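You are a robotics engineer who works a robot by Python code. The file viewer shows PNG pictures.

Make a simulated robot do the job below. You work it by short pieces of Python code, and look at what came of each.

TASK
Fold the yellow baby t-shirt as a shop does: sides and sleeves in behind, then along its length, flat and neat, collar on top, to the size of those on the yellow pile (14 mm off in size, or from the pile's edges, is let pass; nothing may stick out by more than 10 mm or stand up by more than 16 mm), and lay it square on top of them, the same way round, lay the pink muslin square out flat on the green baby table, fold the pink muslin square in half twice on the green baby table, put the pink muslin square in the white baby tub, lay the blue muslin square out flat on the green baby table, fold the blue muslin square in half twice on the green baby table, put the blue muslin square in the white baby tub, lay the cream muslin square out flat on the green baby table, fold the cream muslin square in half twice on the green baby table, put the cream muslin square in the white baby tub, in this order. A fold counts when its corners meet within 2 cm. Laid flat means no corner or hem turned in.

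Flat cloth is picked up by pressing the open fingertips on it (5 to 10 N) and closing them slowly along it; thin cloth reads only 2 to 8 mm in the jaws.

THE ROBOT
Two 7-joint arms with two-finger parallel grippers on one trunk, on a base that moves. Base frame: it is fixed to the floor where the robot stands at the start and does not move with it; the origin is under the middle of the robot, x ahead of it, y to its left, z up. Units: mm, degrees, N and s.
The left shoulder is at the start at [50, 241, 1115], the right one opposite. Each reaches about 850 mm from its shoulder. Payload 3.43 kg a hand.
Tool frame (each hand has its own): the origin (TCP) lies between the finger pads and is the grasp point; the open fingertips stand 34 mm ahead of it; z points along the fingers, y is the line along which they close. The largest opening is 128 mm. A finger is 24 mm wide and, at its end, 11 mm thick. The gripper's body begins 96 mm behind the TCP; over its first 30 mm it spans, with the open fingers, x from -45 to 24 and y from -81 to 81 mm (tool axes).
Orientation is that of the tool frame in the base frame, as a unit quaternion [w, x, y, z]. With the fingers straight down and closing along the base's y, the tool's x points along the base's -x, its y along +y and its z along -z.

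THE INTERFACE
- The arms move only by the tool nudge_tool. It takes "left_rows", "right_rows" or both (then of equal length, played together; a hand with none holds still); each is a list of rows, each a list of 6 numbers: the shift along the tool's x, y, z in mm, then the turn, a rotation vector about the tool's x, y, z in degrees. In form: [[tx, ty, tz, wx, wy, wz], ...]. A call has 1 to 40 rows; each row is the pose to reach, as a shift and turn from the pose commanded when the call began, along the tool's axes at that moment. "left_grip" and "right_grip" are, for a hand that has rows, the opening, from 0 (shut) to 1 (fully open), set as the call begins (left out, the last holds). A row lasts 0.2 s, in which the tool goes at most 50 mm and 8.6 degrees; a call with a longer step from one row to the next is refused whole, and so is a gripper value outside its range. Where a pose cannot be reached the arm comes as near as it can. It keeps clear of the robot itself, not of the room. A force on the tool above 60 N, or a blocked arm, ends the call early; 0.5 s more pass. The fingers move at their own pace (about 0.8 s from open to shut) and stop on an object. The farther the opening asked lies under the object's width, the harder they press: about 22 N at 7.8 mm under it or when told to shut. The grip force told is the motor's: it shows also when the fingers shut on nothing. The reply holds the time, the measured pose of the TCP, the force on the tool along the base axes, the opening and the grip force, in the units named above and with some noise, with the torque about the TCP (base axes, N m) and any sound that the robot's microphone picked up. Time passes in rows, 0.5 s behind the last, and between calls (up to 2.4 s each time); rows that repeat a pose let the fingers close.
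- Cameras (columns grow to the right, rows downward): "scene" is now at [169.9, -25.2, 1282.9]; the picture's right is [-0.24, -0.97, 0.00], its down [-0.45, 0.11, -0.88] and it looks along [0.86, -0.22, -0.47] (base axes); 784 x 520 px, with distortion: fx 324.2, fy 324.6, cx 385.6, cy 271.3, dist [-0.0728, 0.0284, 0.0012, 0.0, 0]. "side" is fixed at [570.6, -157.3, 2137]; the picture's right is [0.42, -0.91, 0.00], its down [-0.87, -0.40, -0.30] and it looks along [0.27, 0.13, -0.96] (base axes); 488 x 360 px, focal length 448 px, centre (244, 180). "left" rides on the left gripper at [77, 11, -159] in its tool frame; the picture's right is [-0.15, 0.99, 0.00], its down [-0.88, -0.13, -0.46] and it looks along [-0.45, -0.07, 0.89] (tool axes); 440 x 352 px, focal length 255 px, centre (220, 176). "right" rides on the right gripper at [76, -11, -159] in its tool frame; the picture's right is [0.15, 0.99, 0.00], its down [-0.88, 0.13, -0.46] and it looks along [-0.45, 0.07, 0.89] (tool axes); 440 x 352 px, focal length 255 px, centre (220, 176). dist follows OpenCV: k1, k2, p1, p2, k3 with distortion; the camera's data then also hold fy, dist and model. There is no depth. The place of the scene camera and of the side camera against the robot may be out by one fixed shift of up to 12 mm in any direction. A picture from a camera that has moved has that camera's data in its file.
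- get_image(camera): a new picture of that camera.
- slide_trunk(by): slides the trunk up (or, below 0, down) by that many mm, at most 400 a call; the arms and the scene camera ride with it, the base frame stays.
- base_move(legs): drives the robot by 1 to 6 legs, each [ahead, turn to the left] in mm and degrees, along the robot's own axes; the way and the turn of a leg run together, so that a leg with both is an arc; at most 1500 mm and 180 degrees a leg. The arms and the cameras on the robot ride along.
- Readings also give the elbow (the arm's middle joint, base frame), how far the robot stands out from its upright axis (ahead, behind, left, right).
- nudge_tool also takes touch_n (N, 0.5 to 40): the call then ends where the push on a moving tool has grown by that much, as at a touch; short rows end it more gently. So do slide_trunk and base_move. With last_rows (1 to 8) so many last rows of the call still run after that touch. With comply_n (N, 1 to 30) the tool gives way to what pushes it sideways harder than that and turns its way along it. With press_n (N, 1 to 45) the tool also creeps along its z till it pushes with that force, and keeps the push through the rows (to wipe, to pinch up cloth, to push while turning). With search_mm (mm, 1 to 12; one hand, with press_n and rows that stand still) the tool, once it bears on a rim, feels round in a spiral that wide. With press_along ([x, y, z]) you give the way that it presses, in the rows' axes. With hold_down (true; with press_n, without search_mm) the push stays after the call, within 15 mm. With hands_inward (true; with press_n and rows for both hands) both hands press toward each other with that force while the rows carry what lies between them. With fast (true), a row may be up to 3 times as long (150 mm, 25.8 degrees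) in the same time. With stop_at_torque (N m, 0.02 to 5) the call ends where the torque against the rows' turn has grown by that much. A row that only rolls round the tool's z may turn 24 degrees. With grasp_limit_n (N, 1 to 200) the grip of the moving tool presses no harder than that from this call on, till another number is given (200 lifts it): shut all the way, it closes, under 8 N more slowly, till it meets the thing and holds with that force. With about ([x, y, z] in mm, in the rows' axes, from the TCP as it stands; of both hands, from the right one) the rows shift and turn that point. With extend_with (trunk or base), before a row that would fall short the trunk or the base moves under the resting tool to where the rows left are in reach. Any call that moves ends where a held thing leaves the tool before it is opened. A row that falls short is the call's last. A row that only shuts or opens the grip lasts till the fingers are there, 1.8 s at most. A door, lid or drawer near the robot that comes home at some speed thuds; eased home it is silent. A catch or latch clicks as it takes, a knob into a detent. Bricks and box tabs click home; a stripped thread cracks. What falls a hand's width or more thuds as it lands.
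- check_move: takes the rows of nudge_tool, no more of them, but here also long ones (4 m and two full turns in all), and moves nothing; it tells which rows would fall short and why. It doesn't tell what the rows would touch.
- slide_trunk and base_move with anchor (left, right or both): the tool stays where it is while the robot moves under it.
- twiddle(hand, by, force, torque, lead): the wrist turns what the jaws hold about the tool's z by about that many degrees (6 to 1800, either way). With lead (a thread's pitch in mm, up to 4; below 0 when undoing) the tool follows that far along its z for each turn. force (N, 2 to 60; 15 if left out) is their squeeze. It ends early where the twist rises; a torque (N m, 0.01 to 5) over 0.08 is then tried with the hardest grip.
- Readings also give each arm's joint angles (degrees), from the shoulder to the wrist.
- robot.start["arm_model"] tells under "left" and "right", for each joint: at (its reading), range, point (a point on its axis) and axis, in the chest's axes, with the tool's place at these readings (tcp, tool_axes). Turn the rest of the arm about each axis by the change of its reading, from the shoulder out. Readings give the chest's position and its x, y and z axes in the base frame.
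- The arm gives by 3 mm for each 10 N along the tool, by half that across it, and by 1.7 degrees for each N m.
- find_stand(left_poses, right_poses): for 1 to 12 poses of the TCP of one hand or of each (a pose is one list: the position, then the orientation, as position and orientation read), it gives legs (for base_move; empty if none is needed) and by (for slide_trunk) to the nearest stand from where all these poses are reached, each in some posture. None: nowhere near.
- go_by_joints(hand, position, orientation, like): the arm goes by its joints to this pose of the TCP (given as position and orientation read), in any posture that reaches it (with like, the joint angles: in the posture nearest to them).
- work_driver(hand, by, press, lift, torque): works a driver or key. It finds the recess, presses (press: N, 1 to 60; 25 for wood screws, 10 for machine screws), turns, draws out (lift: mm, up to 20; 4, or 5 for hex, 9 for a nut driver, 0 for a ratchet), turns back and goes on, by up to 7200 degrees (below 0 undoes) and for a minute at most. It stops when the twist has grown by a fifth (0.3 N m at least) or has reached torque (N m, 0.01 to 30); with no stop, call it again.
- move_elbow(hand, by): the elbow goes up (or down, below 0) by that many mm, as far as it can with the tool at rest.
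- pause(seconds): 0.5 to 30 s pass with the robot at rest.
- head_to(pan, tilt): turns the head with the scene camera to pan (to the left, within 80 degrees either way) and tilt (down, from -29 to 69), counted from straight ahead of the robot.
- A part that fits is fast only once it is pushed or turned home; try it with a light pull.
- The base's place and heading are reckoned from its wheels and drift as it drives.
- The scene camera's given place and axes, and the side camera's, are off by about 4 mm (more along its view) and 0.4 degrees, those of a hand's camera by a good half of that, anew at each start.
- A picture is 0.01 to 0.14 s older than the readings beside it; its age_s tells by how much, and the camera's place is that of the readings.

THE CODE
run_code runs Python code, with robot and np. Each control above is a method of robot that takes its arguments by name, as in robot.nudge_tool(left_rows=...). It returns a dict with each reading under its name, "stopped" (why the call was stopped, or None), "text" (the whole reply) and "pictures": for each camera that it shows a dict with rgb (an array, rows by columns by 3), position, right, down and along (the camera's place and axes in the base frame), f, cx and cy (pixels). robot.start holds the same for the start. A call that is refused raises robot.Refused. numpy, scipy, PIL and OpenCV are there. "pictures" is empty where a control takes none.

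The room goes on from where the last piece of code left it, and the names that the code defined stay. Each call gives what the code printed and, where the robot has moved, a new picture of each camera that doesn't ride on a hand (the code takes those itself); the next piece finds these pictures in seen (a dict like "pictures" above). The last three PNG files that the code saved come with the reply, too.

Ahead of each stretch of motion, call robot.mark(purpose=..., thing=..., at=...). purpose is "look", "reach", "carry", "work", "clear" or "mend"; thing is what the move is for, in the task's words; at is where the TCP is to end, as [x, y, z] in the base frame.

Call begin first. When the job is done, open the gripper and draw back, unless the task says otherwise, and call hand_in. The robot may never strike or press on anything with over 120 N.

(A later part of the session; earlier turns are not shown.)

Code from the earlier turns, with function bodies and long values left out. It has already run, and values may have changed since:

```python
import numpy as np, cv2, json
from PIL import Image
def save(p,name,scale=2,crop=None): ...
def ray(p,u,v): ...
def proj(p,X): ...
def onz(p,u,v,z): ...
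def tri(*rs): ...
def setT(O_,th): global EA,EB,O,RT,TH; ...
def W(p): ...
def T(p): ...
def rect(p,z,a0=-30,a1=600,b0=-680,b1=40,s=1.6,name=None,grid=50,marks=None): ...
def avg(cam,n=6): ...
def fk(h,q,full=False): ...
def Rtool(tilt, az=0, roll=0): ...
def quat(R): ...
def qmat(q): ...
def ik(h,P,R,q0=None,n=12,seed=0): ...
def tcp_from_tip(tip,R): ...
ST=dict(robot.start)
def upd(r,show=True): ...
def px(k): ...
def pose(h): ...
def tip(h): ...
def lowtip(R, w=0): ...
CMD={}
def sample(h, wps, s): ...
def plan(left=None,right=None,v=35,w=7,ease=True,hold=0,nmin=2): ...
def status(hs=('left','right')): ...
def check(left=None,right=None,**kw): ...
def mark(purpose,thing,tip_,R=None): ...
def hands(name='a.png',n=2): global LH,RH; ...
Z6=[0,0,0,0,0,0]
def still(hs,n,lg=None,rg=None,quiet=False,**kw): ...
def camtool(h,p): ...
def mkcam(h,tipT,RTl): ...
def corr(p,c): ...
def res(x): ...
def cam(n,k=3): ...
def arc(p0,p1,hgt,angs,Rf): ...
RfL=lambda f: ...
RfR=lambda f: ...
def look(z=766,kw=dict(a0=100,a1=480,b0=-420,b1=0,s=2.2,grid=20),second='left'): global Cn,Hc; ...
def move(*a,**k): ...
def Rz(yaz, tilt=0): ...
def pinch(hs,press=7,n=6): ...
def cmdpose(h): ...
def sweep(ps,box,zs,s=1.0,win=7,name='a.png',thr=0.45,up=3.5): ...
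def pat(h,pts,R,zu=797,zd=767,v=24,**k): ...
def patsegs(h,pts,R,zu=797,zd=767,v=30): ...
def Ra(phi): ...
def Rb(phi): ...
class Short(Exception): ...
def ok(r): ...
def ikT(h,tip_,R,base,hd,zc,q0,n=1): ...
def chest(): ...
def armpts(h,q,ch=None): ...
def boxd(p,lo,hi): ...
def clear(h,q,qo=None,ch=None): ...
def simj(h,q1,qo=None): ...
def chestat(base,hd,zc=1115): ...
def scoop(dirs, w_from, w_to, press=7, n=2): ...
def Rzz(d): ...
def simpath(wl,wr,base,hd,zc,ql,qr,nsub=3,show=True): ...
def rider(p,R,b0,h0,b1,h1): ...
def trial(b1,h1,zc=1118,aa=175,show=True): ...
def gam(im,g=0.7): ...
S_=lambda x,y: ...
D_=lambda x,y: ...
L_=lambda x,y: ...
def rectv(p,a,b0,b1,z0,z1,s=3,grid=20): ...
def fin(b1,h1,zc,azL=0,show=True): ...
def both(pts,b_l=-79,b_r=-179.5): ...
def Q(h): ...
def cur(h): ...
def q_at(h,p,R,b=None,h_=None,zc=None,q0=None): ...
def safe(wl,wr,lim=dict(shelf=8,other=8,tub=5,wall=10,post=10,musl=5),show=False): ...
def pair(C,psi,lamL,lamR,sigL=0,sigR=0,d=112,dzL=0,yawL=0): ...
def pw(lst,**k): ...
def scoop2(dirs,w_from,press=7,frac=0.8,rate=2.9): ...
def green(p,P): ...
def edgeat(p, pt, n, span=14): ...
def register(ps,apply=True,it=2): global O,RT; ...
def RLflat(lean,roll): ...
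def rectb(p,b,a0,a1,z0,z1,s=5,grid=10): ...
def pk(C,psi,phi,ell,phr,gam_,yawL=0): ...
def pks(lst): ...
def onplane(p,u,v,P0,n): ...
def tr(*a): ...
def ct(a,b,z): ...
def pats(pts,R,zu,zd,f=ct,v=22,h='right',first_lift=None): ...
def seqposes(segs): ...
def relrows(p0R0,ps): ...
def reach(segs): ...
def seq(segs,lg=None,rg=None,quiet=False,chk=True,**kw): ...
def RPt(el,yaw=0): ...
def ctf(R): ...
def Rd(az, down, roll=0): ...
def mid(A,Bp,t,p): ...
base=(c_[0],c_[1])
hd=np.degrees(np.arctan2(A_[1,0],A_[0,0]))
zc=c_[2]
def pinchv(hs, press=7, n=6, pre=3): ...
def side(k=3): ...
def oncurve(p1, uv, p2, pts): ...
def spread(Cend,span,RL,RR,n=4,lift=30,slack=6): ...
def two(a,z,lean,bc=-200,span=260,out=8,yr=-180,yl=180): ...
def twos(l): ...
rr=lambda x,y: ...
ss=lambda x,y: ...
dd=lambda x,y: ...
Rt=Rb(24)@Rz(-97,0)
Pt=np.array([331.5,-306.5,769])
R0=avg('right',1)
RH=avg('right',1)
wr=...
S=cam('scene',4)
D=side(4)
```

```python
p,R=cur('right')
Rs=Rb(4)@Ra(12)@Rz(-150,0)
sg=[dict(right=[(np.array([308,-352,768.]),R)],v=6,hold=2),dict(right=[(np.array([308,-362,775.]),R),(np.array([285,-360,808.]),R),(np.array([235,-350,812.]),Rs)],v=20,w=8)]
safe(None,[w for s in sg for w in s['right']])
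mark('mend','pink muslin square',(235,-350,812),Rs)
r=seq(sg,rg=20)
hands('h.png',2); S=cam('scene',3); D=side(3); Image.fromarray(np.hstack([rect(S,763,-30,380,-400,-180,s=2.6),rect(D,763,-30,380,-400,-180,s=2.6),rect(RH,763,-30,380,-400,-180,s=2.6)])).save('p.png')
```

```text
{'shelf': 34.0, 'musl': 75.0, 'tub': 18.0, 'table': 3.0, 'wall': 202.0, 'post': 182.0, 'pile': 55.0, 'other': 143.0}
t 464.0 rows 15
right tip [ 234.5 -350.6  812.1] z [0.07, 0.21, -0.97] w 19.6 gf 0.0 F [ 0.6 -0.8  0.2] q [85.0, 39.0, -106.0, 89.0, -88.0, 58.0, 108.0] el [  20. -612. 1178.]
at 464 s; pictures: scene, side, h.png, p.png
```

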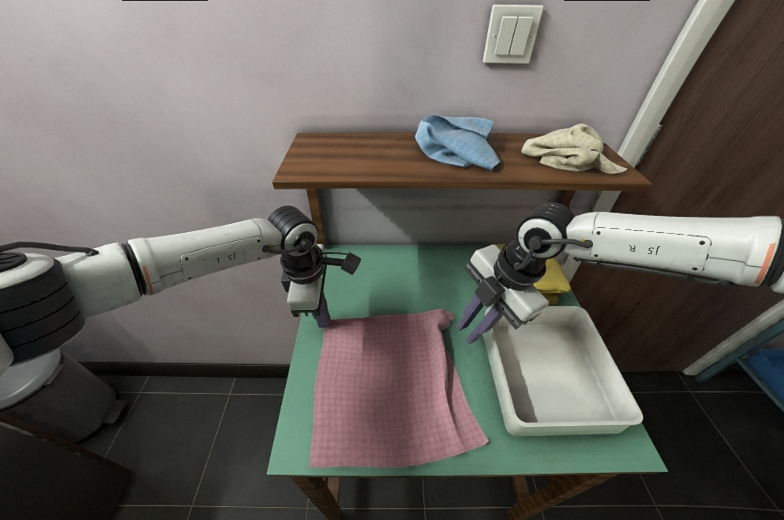

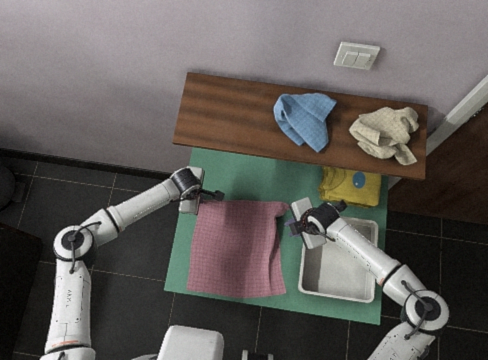

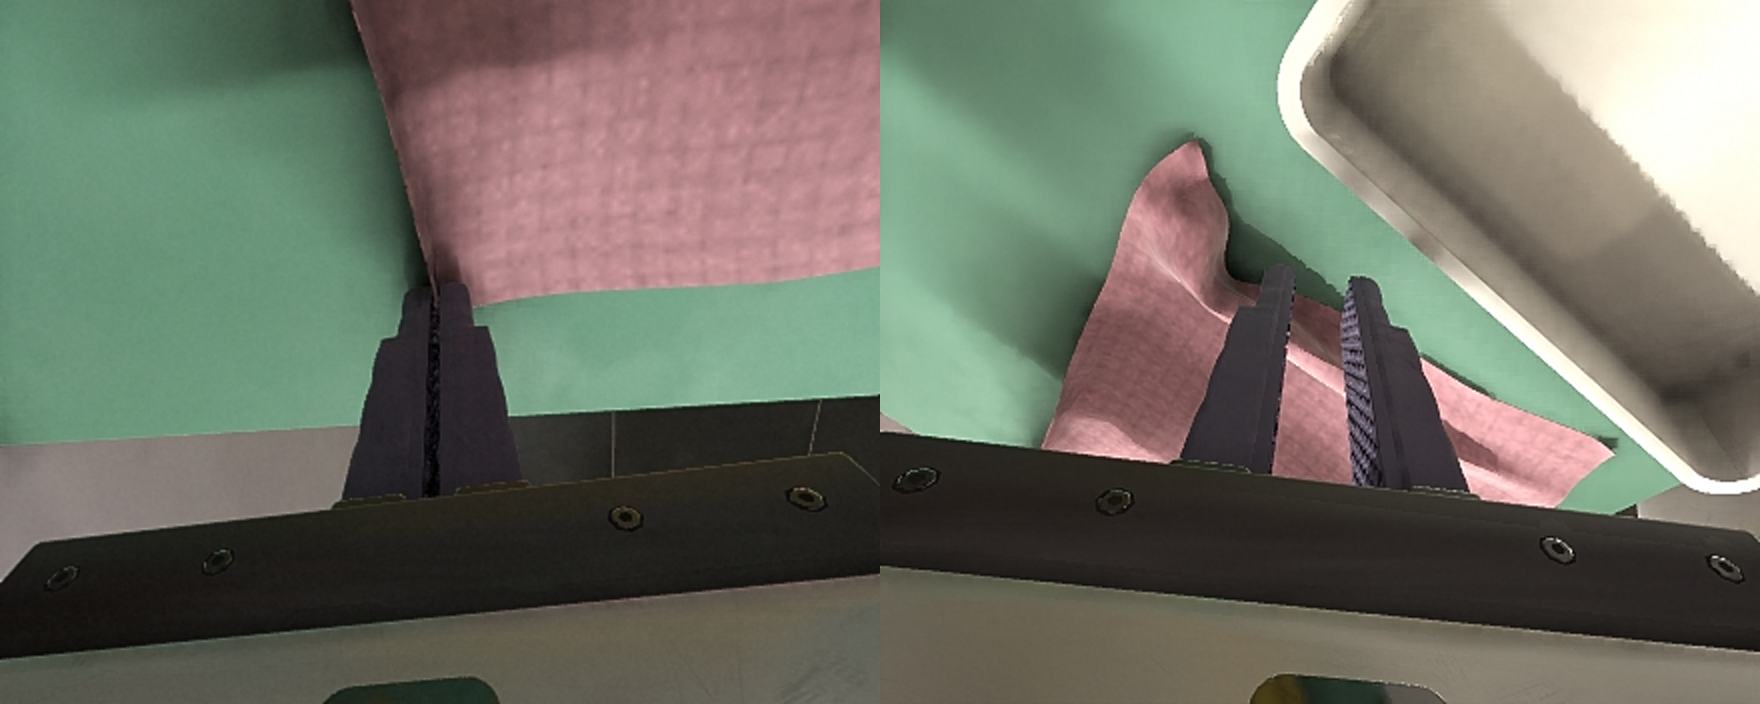

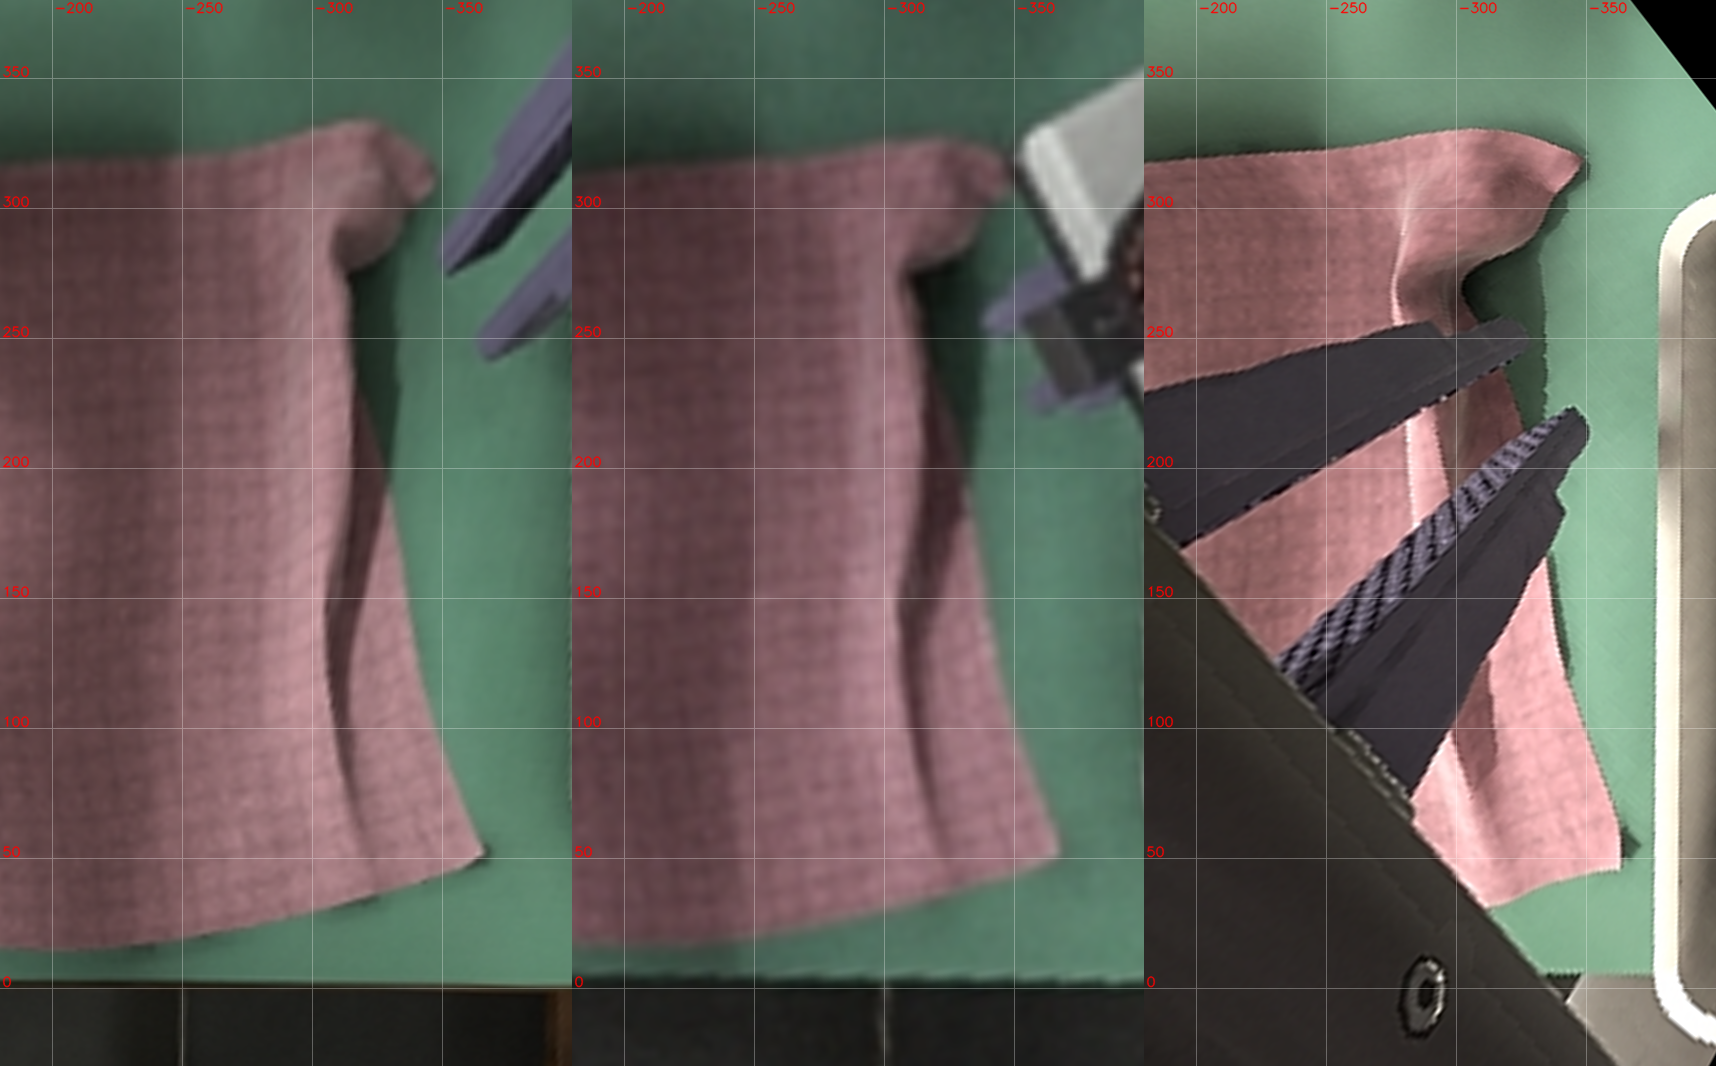

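```python
def stroke(h,d,press=4,step=7,hold=1):
    p,R=pose(h); d=np.r_[d,0.]; n=max(2,int(np.ceil(np.linalg.norm(d)/step))); s=R.T@d
    rows=[Z6]*2+[[float(x) for x in s*t]+[0,0,0] for t in list(np.arange(1,n+1)/n)+[1]*hold]
    a={h+'_rows':rows}; dn=R.T@np.array([0,0,-1.])
    if dn[2]<0.995: a['press_along']=[float(round(x,3)) for x in dn]
    r=upd(robot.nudge_tool(**a,press_n=press)); CMD[h]=None; print('t',ST['t']); status([h]); return r
Rs=Rz(-165,0)
mark('mend','pink muslin square',(166,-354,764),Rs)
r=seq([dict(right=[(np.array([194,-324,790.]),Rs),(np.array([192,-321,765.]),Rs)],v=20)],rg=0)
r=stroke('right',(-25,-34),press=4)
S=cam('scene',3); D=side(3); Image.fromarray(np.hstack([rect(S,763,-30,380,-400,20,s=2.1),rect(D,763,-30,380,-400,20,s=2.1)])).save('p.png')
```

```text
t 465.7 rows 7
right tip [ 191.3 -321.1  765.2] z [-0.0, -0.0, -1.0] w 0.0 gf 16.4 F [-0.4 -0.6  0.1] q [83.0, 27.0, -112.0, 88.0, -96.0, 65.0, 139.0] el [  52. -554. 1164.]
t 467.9
right tip [ 167.8 -354.   761.2] z [0.0, 0.01, -1.0] w 0.0 gf 17.5 F [1.5 2.4 3.9] q [83.0, 34.0, -113.0, 95.0, -99.0, 63.0, 140.0] el [  35. -588. 1166.]
at 468 s; pictures: scene, side, p.png
```

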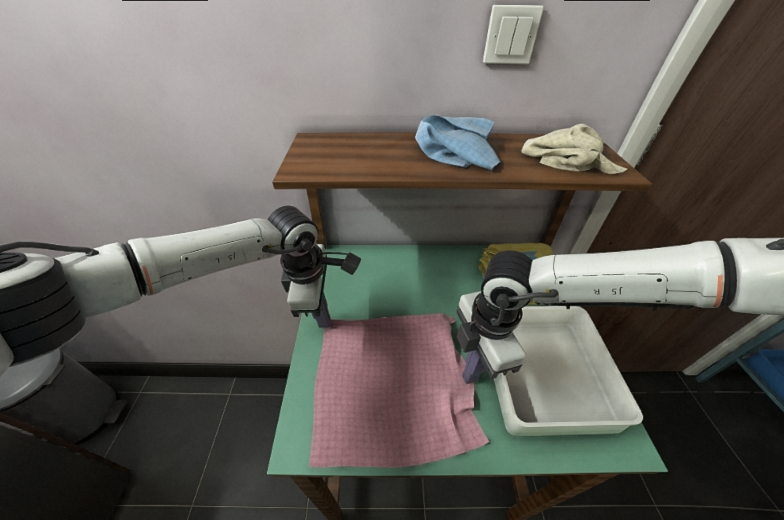

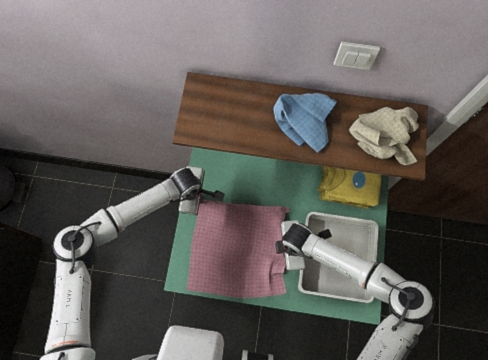

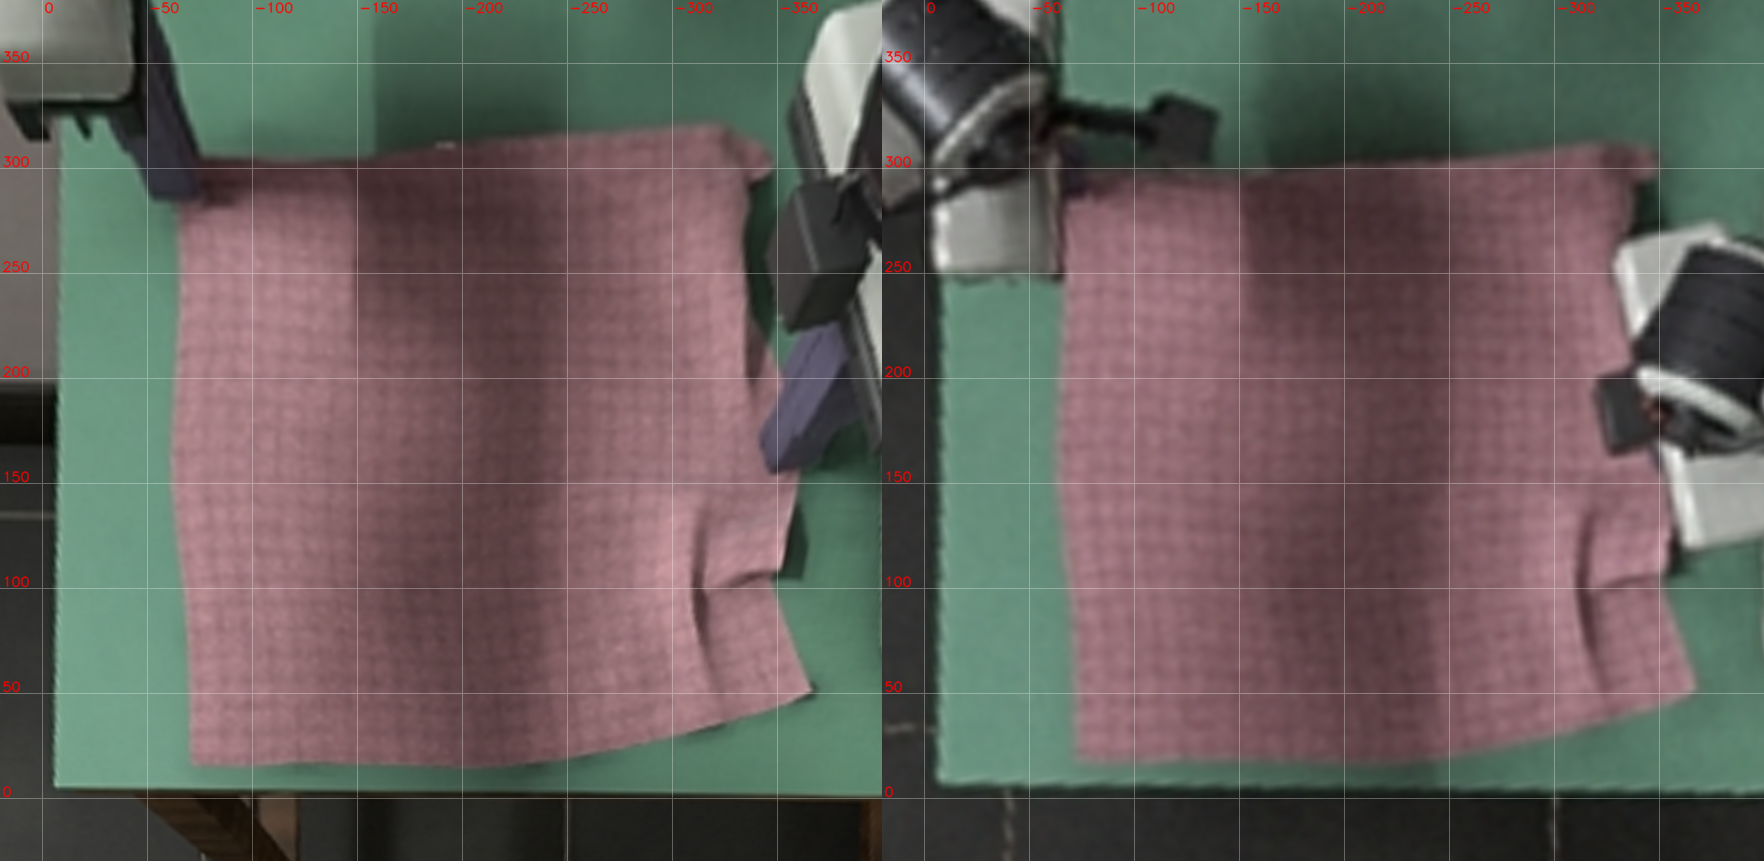

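```python
Rs=Rb(2)@Rz(-180,0)
sg=[dict(right=[(np.array([168,-354,780.]),pose('right')[1]),(np.array([205,-362,805.]),Rs),(np.array([228,-358,805.]),Rs)],v=24)]
safe(None,[w for s in sg for w in s['right']])
mark('mend','pink muslin square',(235,-340,764),Rs)
r=seq(sg)
RH=avg('right',3); S=cam('scene',3); save(RH,'r.png',3.5,(40,60,400,260)); Image.fromarray(np.hstack([rect(S,763,150,350,-400,-260,s=5,grid=20),rect(RH,763,150,350,-400,-260,s=5,grid=20)])).save('p.png')
```

```text
{'shelf': 34.0, 'musl': 116.0, 'tub': 18.0, 'table': 0.0, 'wall': 207.0, 'post': 182.0, 'pile': 107.0, 'other': 150.0}
t 469.8 rows 7
right tip [ 226.7 -358.9  804.2] z [0.03, 0.0, -1.0] w 0.0 gf 17.3 F [-1.  -0.2  0.7] q [86.0, 31.0, -108.0, 86.0, -93.0, 68.0, 145.0] el [  43. -577. 1181.]
at 470 s; pictures: scene, side, r.png, p.png
```

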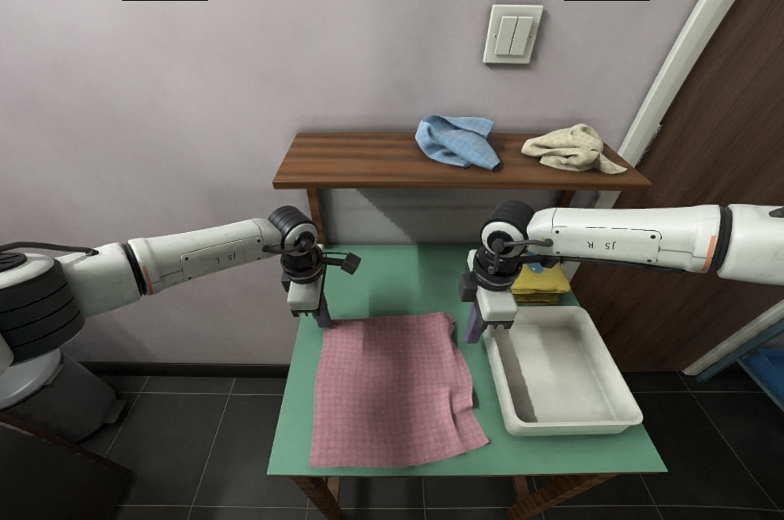

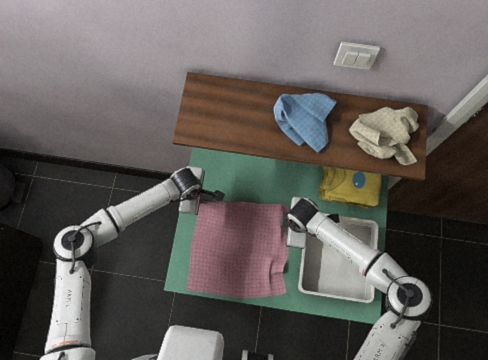

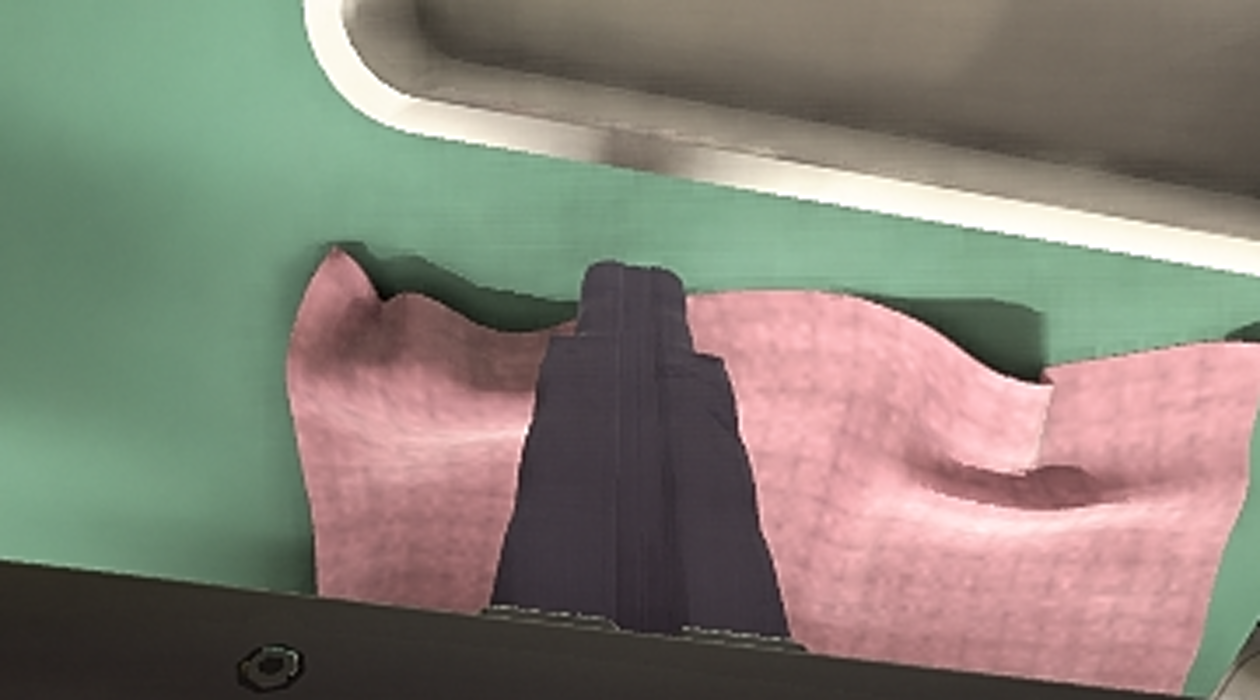

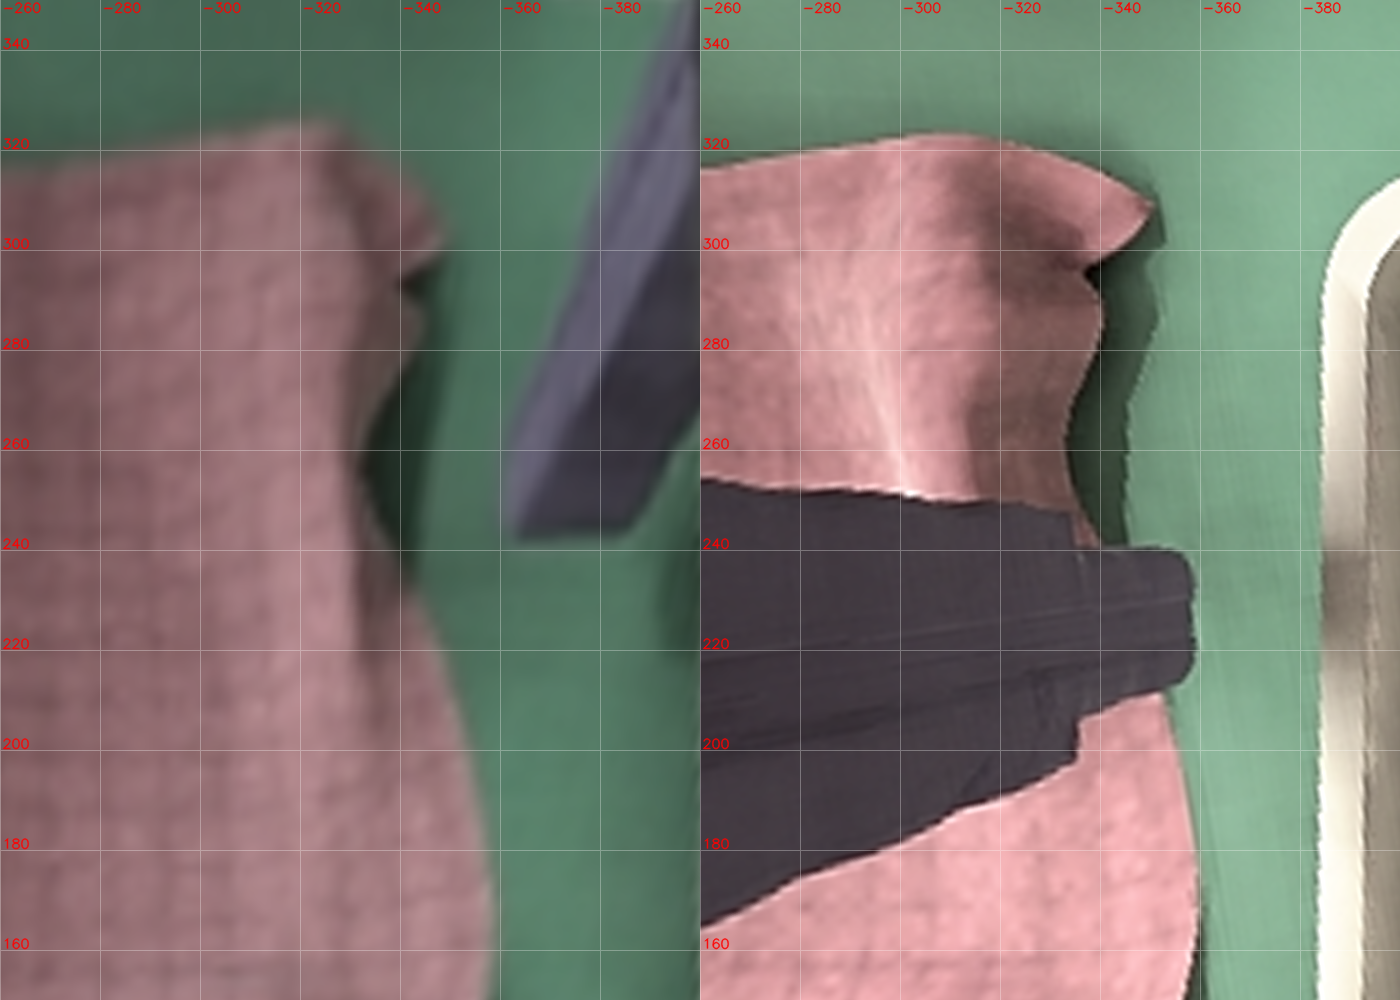

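```python
def hop(h,pt,R,up=788,z=764.5,v=30,**k):
    p,R0=cur(h); wp=([(np.array([p[0],p[1],p[2]+12]),R0)] if p[2]<775 else [])
    d=np.array([pt[0]-p[0],pt[1]-p[1],0]); L=np.linalg.norm(d)
    if L>60: wp.append((np.array([p[0],p[1],up+8])+d*0.3,R))
    wp+=[(np.array([pt[0],pt[1],up]),R),(np.array([pt[0],pt[1],z]),R)]
    safe(wp if h=='left' else None,wp if h=='right' else None)
    return seq([{h:wp,'v':v}],quiet=True,**k)
mark('mend','pink muslin square',(230,-359,764),Rs)
Rv=Rz(-180,0)
hop('right',(232,-340),Rv); stroke('right',(-2,-19),press=4)
hop('right',(296,-342),Rb(7)@Rv,z=765.5); stroke('right',(0,-15),press=4)
mark('mend','pink muslin square',(27,-357,764),Rv)
hop('right',(60,-349),Rz(-165,0),up=796,v=40); stroke('right',(-33,-9),press=4)
S=cam('scene',3); D=side(3); Image.fromarray(np.hstack([rect(S,763,-30,380,-400,20,s=2.1),rect(D,763,-30,380,-400,20,s=2.1)])).save('p.png')
```

```text
{'shelf': 33.0, 'musl': 103.0, 'tub': 21.0, 'table': 2.0, 'wall': 207.0, 'post': 182.0, 'pile': 98.0, 'other': 130.0}
t 472.5
right tip [ 231.  -357.5  761. ] z [0.01, 0.01, -1.0] w 0.0 gf 17.3 F [-1.6  2.7  5.8] q [81.0, 28.0, -109.0, 79.0, -94.0, 65.0, 142.0] el [  47. -563. 1155.]
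{'shelf': 34.0, 'musl': 73.0, 'tub': 22.0, 'table': 0.0, 'wall': 207.0, 'post': 182.0, 'pile': 77.0, 'other': 133.0}
t 475.6
right tip [ 295.9 -357.3  762.4] z [0.12, -0.01, -0.99] w 0.0 gf 17.4 F [0.2 1.7 4.3] q [80.0, 24.0, -107.0, 68.0, -97.0, 62.0, 138.0] el [  56. -539. 1148.]
{'shelf': 34.0, 'musl': 75.0, 'tub': 20.0, 'table': 0.0, 'wall': 207.0, 'post': 182.0, 'pile': 63.0, 'other': 144.0}
t 479.8
right tip [  28.3 -359.2  761.2] z [0.0, 0.0, -1.0] w 0.0 gf 17.5 F [ 2.4 -0.7  6.8] q [79.0, 44.0, -116.0, 124.0, -117.0, 68.0, 163.0] el [   1. -633. 1153.]
at 480 s; pictures: scene, side, p.png
```

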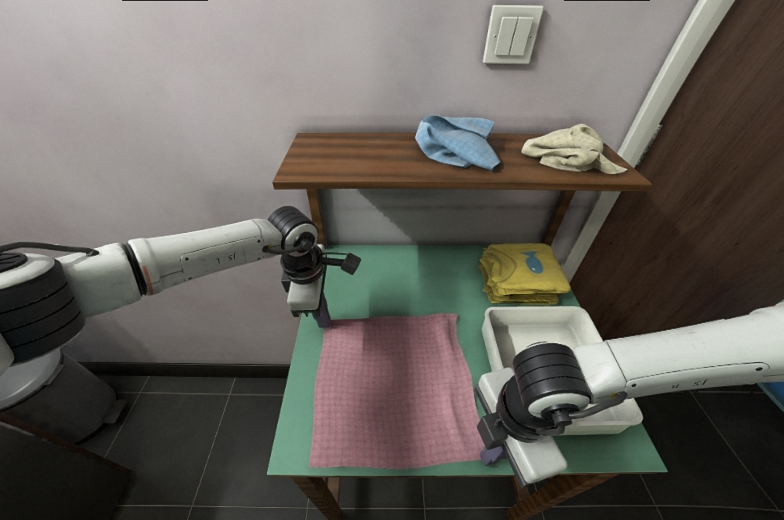

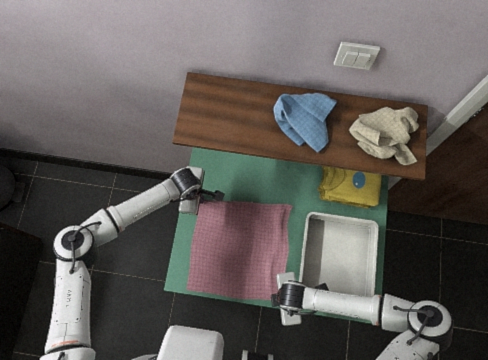

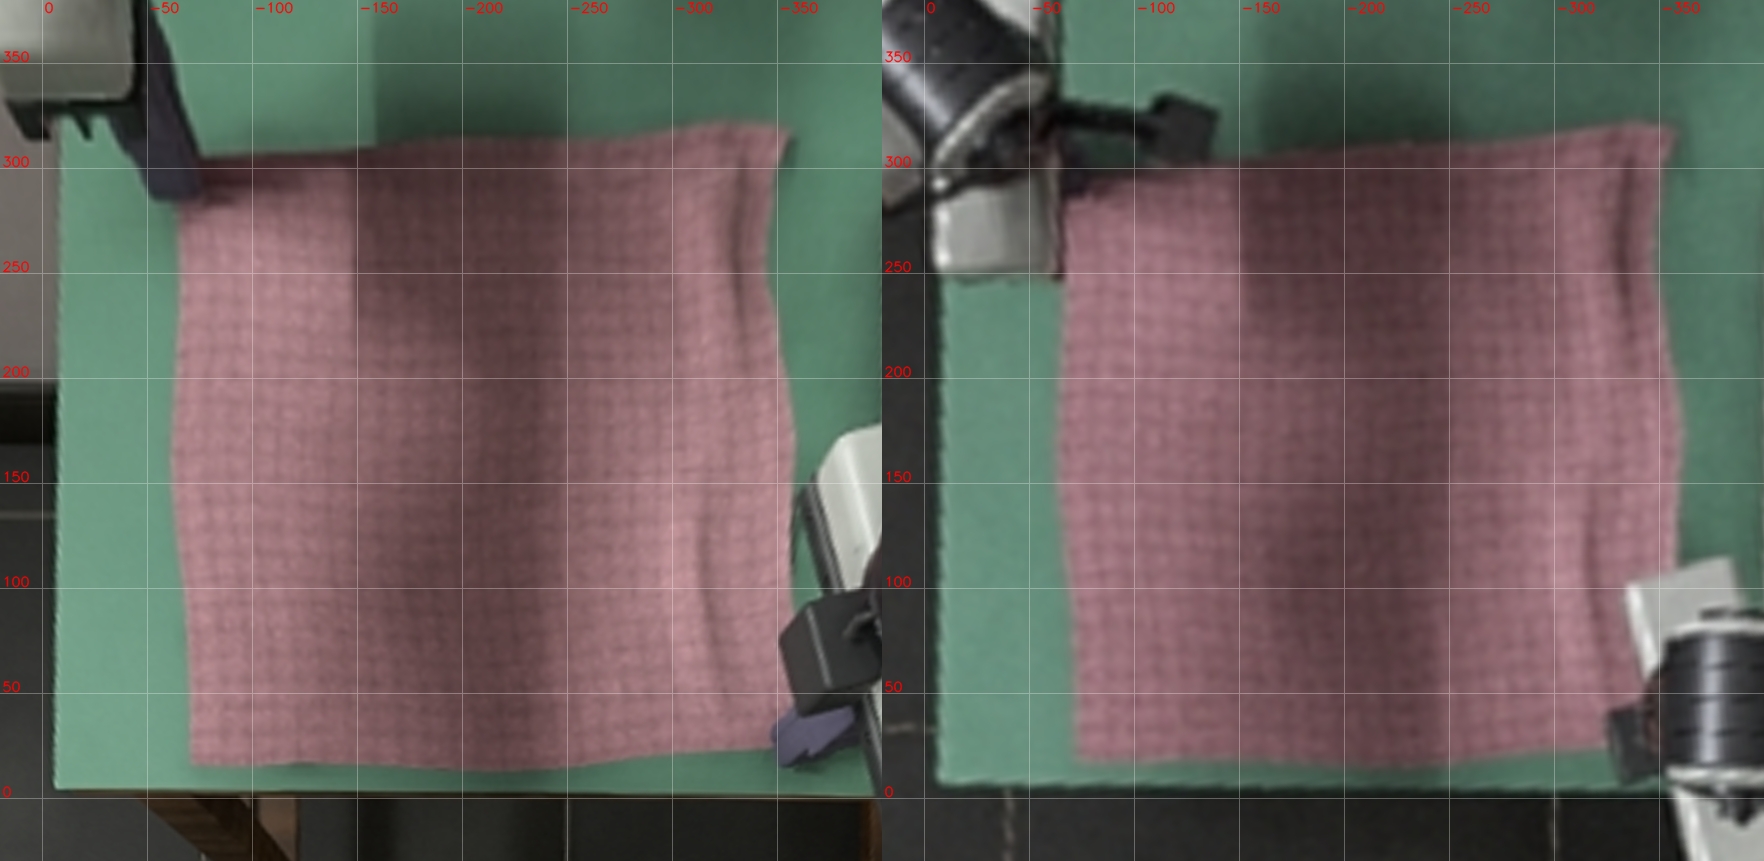

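```python
def F1(bN,bF,aN,aF,z,leanN=0,leanF=0):
    return (np.array([aF,bF,z],float),Rb(9)@Ra(leanF)@Rz(90,0)),(np.array([aN,bN,z],float),Ra(leanN)@Rz(-90,0))
P=[F1(-359,-350,35,307,763),F1(-300,-295,35,305,830,5,-5),F1(-217,-212,35,303,850,12,-5),F1(-140,-135,35,301,820,18,0),F1(-85,-80,35,300,767,22,0),F1(-68,-63,35,300,767,22,0)]
ql=ikT('left',*P[0][0],base,hd,zc,Q('left'))[2]; qr=ikT('right',*P[0][1],base,hd,zc,Q('right'))[2]
ql,qr=simpath([a for a,b in P],[b for a,b in P],base,hd,zc,ql,qr)
def F2(a,z,lean=0,bL=-82,bR=-200,out=0):
    return (np.array([a,bL,z],float),Rb(lean)@Ra(-out)@Rz(360,0)),(np.array([a,bR,z],float),Rb(lean)@Ra(out)@Rz(-180,0))
P=[F2(25,763),F2(90,830,0,out=5),F2(165,850,3,out=5),F2(240,820,8,out=5),F2(300,770,10,out=5)]
ql=ikT('left',*P[0][0],base,hd,zc,np.array([70,40,-95,110,-110,70,-150.]))[2]; qr=ikT('right',*P[0][1],base,hd,zc,Q('right'))[2]
simpath([a for a,b in P],[b for a,b in P],base,hd,zc,ql,qr)
```

```text
0 0.0 e 39.1 0.0 [  69  -23  -90   26 -114   63 -126] [  65   47  -99  123 -120   78   81] [75, 113, 14, 1, 248, 318, 82, 23]
0 0.33 e 22.5 0.0 [  72  -23  -90   25 -110   66 -129] [  69   45 -100  125 -116   78   84] [56, 95, 33, 23, 238, 305, 90, 28]
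0 0.67 e 7.0 0.0 [  75  -23  -90   22 -106   69 -132] [  73   43 -100  127 -113   77   86] [38, 77, 53, 43, 228, 291, 100, 36]
0 1.0 e 0.0 0.0 [  79  -17  -94   32 -100   71 -129] [  77   41 -100  128 -109   77   89] [30, 67, 72, 64, 224, 277, 115, 38]
1 1.0 e 0.0 0.0 [  83    3  -96   59  -97   71 -123] [  79   30  -98  124 -107   72   95] [28, 81, 157, 84, 225, 236, 199, 38]
2 1.0 e 0.0 0.0 [  82   12  -99   66 -101   72 -122] [  71   21  -97  115 -114   68   97] [35, 119, 176, 52, 228, 213, 258, 38]
3 1.0 e 0.0 0.0 [  76   18  -99   67 -105   67 -126] [  60   13  -96  104 -123   63   94] [43, 169, 164, 0, 229, 204, 291, 42]
4 1.0 e 0.0 0.0 [  76   21  -99   68 -105   66 -127] [  61   10  -96  101 -122   63   94] [43, 183, 166, 0, 229, 204, 307, 42]
{'shelf': 28.0, 'musl': 67.0, 'tub': 14.0, 'table': 0.0, 'wall': 224.0, 'post': 204.0, 'pile': 82.0, 'other': 23.0}
0 0.0 e 0.0 0.0 [  87   27 -124  121 -113   62 -169] [  40   14  -74  110 -136  104  172] [265, 316, 120, 1, 449, 438, 325, 18]
0 0.67 e 5.3 0.0 [ 116   12 -147  121  -92   31 -172] [  52   17  -75  108 -124   99  172] [222, 263, 151, 44, 420, 399, 301, 39]
0 1.0 e 16.5 0.0 [ 119   14 -147  121  -92   31 -172] [  60   19  -77  107 -116   94  172] [196, 236, 180, 63, 398, 386, 293, 46]
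1 0.33 e 22.9 0.0 [ 120   14 -147  119  -93   31 -172] [  70   20  -86  103 -110   87  172] [173, 213, 180, 68, 375, 369, 283, 47]
1 0.67 e 29.3 0.0 [ 120   14 -147  117  -94   31 -172] [  75   19  -89   99 -106   83  170] [150, 190, 181, 73, 352, 351, 275, 48]
1 1.0 e 35.4 0.0 [ 121   13 -147  115  -94   31 -172] [  78   18  -91   95 -104   81  167] [128, 167, 181, 78, 330, 334, 265, 50]
2 0.33 e 36.7 0.0 [ 118   13 -147  111  -97   31 -172] [  76   17  -89   90 -107   80  163] [110, 150, 180, 67, 309, 314, 251, 50]
2 0.67 e 38.1 0.0 [ 115   13 -147  106  -99   30 -172] [  74   16  -88   85 -109   79  160] [93, 135, 180, 57, 287, 294, 236, 50]
2 1.0 e 39.7 0.0 [ 112   12 -147  102 -101   30 -172] [  73   14  -88   80 -111   77  156] [78, 122, 178, 47, 266, 275, 220, 50]
3 0.33 e 42.3 0.0 [ 109   12 -147   97 -103   29 -172] [  72   12  -88   73 -112   75  153] [73, 117, 163, 31, 248, 259, 200, 50]
3 0.67 e 45.3 0.0 [ 105   11 -147   93 -105   28 -172] [  71    9  -89   66 -112   72  149] [63, 103, 147, 14, 230, 242, 181, 49]
3 1.0 e 48.7 0.0 [ 101   10 -147   87 -107   27 -172] [  70    6  -90   58 -111   68  144] [48, 90, 133, 0, 211, 223, 164, 49]
{'shelf': 48.0, 'musl': 90.0, 'tub': 120.0, 'table': 0.0, 'wall': 211.0, 'post': 223.0, 'pile': 164.0, 'other': 18.0}
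at 480 s; pictures: none, as the robot has not moved
```

```python
def F1(bN,bF,aN,aF,z,leanN=0,leanF=0,yl=270,yr=90,fwd=0):
    return (np.array([aN,bN,z],float),Rb(fwd)@Ra(leanN)@Rz(yl,0)),(np.array([aF,bF,z],float),Rb(9)@Ra(leanF)@Rz(yr,0))
P=[F1(-78,-72,30,298,763),F1(-135,-130,32,300,830,-8,5),F1(-217,-212,35,303,850,-18,5),F1(-295,-290,38,305,820,-27,0),F1(-350,-343,40,307,768,-33,0),F1(-368,-360,40,307,768,-33,0)]
ql=ikT('left',*P[0][0],base,hd,zc,np.array([70,40,-95,110,-110,70,60.]))[2]; qr=ikT('right',*P[0][1],base,hd,zc,np.array([70,10,-95,70,-110,70,-110.]))[2]
ql,qr=simpath([a for a,b in P],[b for a,b in P],base,hd,zc,ql,qr)
P=[F2(30,763,0,-228,-353),F2(90,830,0,-228,-353,5),F2(165,850,3,-228,-350,5),F2(240,820,8,-226,-348,3),F2(305,770,10,-225,-346,0)]
ql=ikT('left',*P[0][0],base,hd,zc,np.array([70,20,-95,110,-110,70,150.]))[2]; qr=ikT('right',*P[0][1],base,hd,zc,Q('right'))[2]
simpath([a for a,b in P],[b for a,b in P],base,hd,zc,ql,qr)
```

```text
0 0.0 e 0.0 16.2 [  69   35 -104  121 -119   78   91] [  69  -23  -90   24 -113   67 -130] [63, 174, 249, 1, 243, 218, 288, 27]
0 1.0 e 0.0 0.0 [  77   32 -100  125 -109   75   95] [  80   -5  -96   49  -99   71 -124] [35, 111, 220, 64, 228, 216, 254, 36]
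1 1.0 e 0.0 0.0 [  75   26  -96  121 -110   69   97] [  84   10  -97   65  -97   71 -124] [28, 69, 159, 82, 225, 247, 198, 42]
2 1.0 e 0.0 0.0 [  64   18  -92  112 -119   63   95] [  82   18  -99   69 -101   71 -126] [31, 68, 79, 49, 224, 281, 120, 45]
3 1.0 e 0.0 0.0 [  53   12  -91   99 -127   55   88] [  76   23  -99   67 -104   66 -131] [36, 75, 25, 0, 222, 316, 68, 55]
4 1.0 e 0.0 0.0 [  54    9  -92   96 -126   54   90] [  76   25  -98   68 -104   66 -133] [36, 75, 7, 0, 222, 329, 52, 54]
{'shelf': 28.0, 'musl': 67.0, 'tub': 7.0, 'table': 0.0, 'wall': 222.0, 'post': 207.0, 'pile': 52.0, 'other': 27.0}
0 0.0 e 0.0 0.0 [  40    6  -74  101 -139  105  172] [  42   45  -74  124 -128   92  164] [270, 307, 27, 1, 458, 461, 254, 25]
0 1.0 e 0.0 0.0 [  56   10  -73  100 -122   99  172] [  67   49  -84  120 -108   82  160] [196, 234, 27, 67, 398, 399, 224, 54]
1 1.0 e 0.0 0.0 [  78   10  -91   89 -104   81  169] [  77   44  -89  107 -102   79  153] [128, 166, 37, 86, 330, 339, 168, 51]
2 1.0 e 0.0 0.0 [  75    5  -90   72 -110   78  159] [  73   36  -87   92 -109   76  147] [78, 119, 32, 55, 267, 284, 104, 42]
3 1.0 e 0.0 0.0 [  72   -7  -93   42 -110   70  144] [  70   25  -89   70 -112   70  138] [43, 81, 34, 5, 207, 239, 71, 21]
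{'shelf': 43.0, 'musl': 81.0, 'tub': 27.0, 'table': 1.0, 'wall': 207.0, 'post': 239.0, 'pile': 71.0, 'other': 21.0}
at 480 s; pictures: none, as the robot has not moved
```

```python
for z in (1206,1130):
  for ln,ls in ((9,0),(14,0),(20,0),(14,4),(9,8)):
    e=ikT('right',np.array([298,-72,763.]),Rb(ln)@Ra(ls)@Rz(90,0),base,hd,z,np.array([70,0,-95,50,-110,70,-120.]))
    print(z,ln,ls,round(e[0],1),e[2].round())
print(ST['left_elbow'],chest()[0])
```

```text
1206 9 0 16.2 [  69.  -23.  -90.   24. -113.   67. -130.]
1206 14 0 6.6 [  68.  -23.  -90.   26. -119.   66. -125.]
1206 20 0 0.0 [  70.  -21.  -99.   34. -118.   64. -116.]
1206 14 4 0.0 [  70.  -21.  -96.   28. -109.   63. -126.]
1206 9 8 0.5 [  70.  -23.  -90.   18. -104.   63. -138.]
1130 9 0 6.0 [  78.  -23.  -90.   26. -106.   75. -129.]
1130 14 0 0.0 [  79.  -21.  -96.   34. -106.   73. -122.]
1130 20 0 0.0 [  80.  -16.  -99.   47. -112.   71. -111.]
1130 14 4 0.0 [  80.  -15.  -96.   42. -105.   70. -120.]
1130 9 8 0.0 [  79.  -15.  -93.   37.  -98.   70. -128.]
[555.0, 247.0, 1117.0] [-278.7 -188.9 1206. ]
at 480 s; pictures: none, as the robot has not moved
```

```python
q0R=np.array([70,0,-95,50,-110,70,-120.]); q0L=np.array([60,20,-95,110,-120,60,90.])
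for bs,h_,z in (((-240,-189),0,1206),((-240,-189),0,1150),((-278,-189),8,1206),((-278,-189),8,1150),((-278,-189),12,1206)):
    e=ikT('right',np.array([298,-72,763.]),Rb(11)@Rz(90,0),bs,h_,z,q0R)
    e2=ikT('left',np.array([40,-368,768.]),Ra(-25)@Rz(270,0),bs,h_,z,q0L)
    e3=ikT('left',np.array([305,-225,770.]),Rb(12)@Rz(350,0),bs,h_,z,np.array([70,0,-95,60,-110,70,140.]))
    e4=ikT('left',np.array([30,-228,763.]),Rz(345,0),bs,h_,z,np.array([60,10,-95,100,-110,70,160.]))
    print(bs,h_,z,*[(round(x[0],1),x[2].round().astype(int).tolist()) for x in (e,e2,e3,e4)],sep='\n   ')
```

```text
(-240, -189)
   0
   1206
   (np.float64(0.0), [71, -19, -97, 36, -111, 70, -119])
   (np.float64(0.0), [57, 2, -97, 98, -128, 63, 100])
   (np.float64(0.0), [70, -1, -93, 61, -117, 73, 146])
   (np.float64(0.0), [51, 7, -89, 107, -128, 97, 172])
(-240, -189)
   0
   1150
   (np.float64(0.0), [78, -16, -97, 46, -106, 74, -115])
   (np.float64(0.0), [66, 2, -96, 104, -121, 66, 105])
   (np.float64(0.0), [78, 1, -94, 67, -111, 77, 149])
   (np.float64(0.0), [50, 5, -80, 112, -127, 108, 172])
(-278, -189)
   8
   1206
   (np.float64(0.0), [73, -10, -97, 38, -108, 69, -118])
   (np.float64(0.0), [59, -6, -96, 86, -119, 61, 86])
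   (np.float64(2.6), [70, -23, -90, 25, -114, 67, 124])
   (np.float64(0.0), [60, -1, -95, 95, -120, 89, 164])
(-278, -189)
   8
   1150
   (np.float64(0.0), [79, -7, -98, 47, -104, 73, -115])
   (np.float64(0.0), [67, -6, -95, 91, -113, 63, 91])
   (np.float64(0.0), [77, -19, -94, 34, -106, 72, 129])
   (np.float64(0.0), [72, -1, -96, 100, -108, 87, 169])
(-278, -189)
   12
   1206
   (np.float64(0.0), [74, -2, -98, 48, -108, 69, -112])
   (np.float64(0.0), [58, -10, -96, 82, -118, 61, 82])
   (np.float64(16.4), [69, -23, -90, 30, -116, 65, 125])
   (np.float64(0.0), [61, -5, -96, 91, -119, 88, 161])
at 480 s; pictures: none, as the robot has not moved
```

```python
p,R=cur('left'); pr,Rr=cur('right')
sg=[dict(left=[(p+[0,0,-1.5],R)],right=[(pr+[0,0,14],Rr)],v=8,hold=1),dict(left=[(p+[18,0,-1.5],R)],right=[(pr+[6,10,34],Rr)],v=8)]
RF=Rb(20)@Rz(-90,0); RN=Rz(270,0)
c_,A_=chest(); b0=(c_[0],c_[1]); h0=np.degrees(np.arctan2(A_[1,0],A_[0,0])); b1=(b0[0]+20,b0[1]+1)
Lq=rider((45,-70,812),RN,b1,h0+7,b0,h0); Rq=rider((255,-175,830),RF,b1,h0+7,b0,h0); print(Lq[0],Rq[0])
sg.append(dict(left=[(p+[17,2,28],R),mid((0,R),Lq,.5,(175,-45,830)),Lq],right=[mid((0,Rr),Rq,.15,(50,-345,825)),mid((0,Rr),Rq,.55,(140,-310,840)),Rq],v=38,w=8.4))
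safe([w for s in sg for w in s['left']],[w for s in sg for w in s['right']],show=True)
mark('clear','pink muslin square',*Lq)
r=seq(sg,lg=17)
S=cam('scene',3); D=side(3); Image.fromarray(np.hstack([rect(S,763,-30,380,-400,20,s=2.1),rect(D,763,-30,380,-400,20,s=2.1)])).save('p.png')
```

```text
[  37.1 -108.9  812. ] [ 232.7 -238.7  830. ]
0 0.0 e 0.0 0.0 [  74   21  -95   66 -103   69  -42] [  56   48  -91  124 -123   82  154] [33, 146, 26, 0, 207, 182, 254, 224]
0 1.0 e 0.0 0.0 [  74   21  -95   66 -103   69  -42] [  53   48  -84  126 -123   87  153] [34, 146, 26, 2, 207, 182, 257, 224]
1 1.0 e 0.0 0.0 [  74   18  -94   59 -101   68  -46] [  59   46  -87  127 -119   87  156] [16, 136, 36, 2, 189, 164, 261, 224]
2 1.0 e 0.0 0.0 [  77   20  -95   63 -100   71  -45] [  72   44  -95  128 -114   86  151] [15, 126, 32, 32, 190, 165, 273, 213]
3 1.0 e 0.0 0.0 [  82   36 -100  103 -102   76   20] [  84   32 -103  114 -113   81  124] [100, 185, 61, 67, 302, 283, 217, 119]
4 1.0 e 0.0 0.0 [  80   29 -105  121 -108   78   89] [  84   18 -104   95 -119   74   92] [82, 127, 132, 50, 286, 312, 194, 21]
{'shelf': 15.0, 'musl': 126.0, 'tub': 26.0, 'table': 0.0, 'wall': 189.0, 'post': 164.0, 'pile': 194.0, 'other': 21.0}
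t 485.3 rows 25
left tip [  37.3 -109.4  811.9] z [0.0, -0.0, -1.0] w 16.8 gf 0.0 F [1.1 0.4 1.9] q [65.0, 31.0, -90.0, 122.0, -115.0, 90.0, 84.0] el [  26.  191. 1090.]
right tip [ 231.4 -237.7  830. ] z [0.34, -0.04, -0.94] w 0.0 gf 17.1 F [ 0.7 -0.7 -0.5] q [91.0, 15.0, -114.0, 96.0, -113.0, 67.0, 96.0] el [  75. -494. 1203.]
at 485 s; pictures: scene, side, p.png
```

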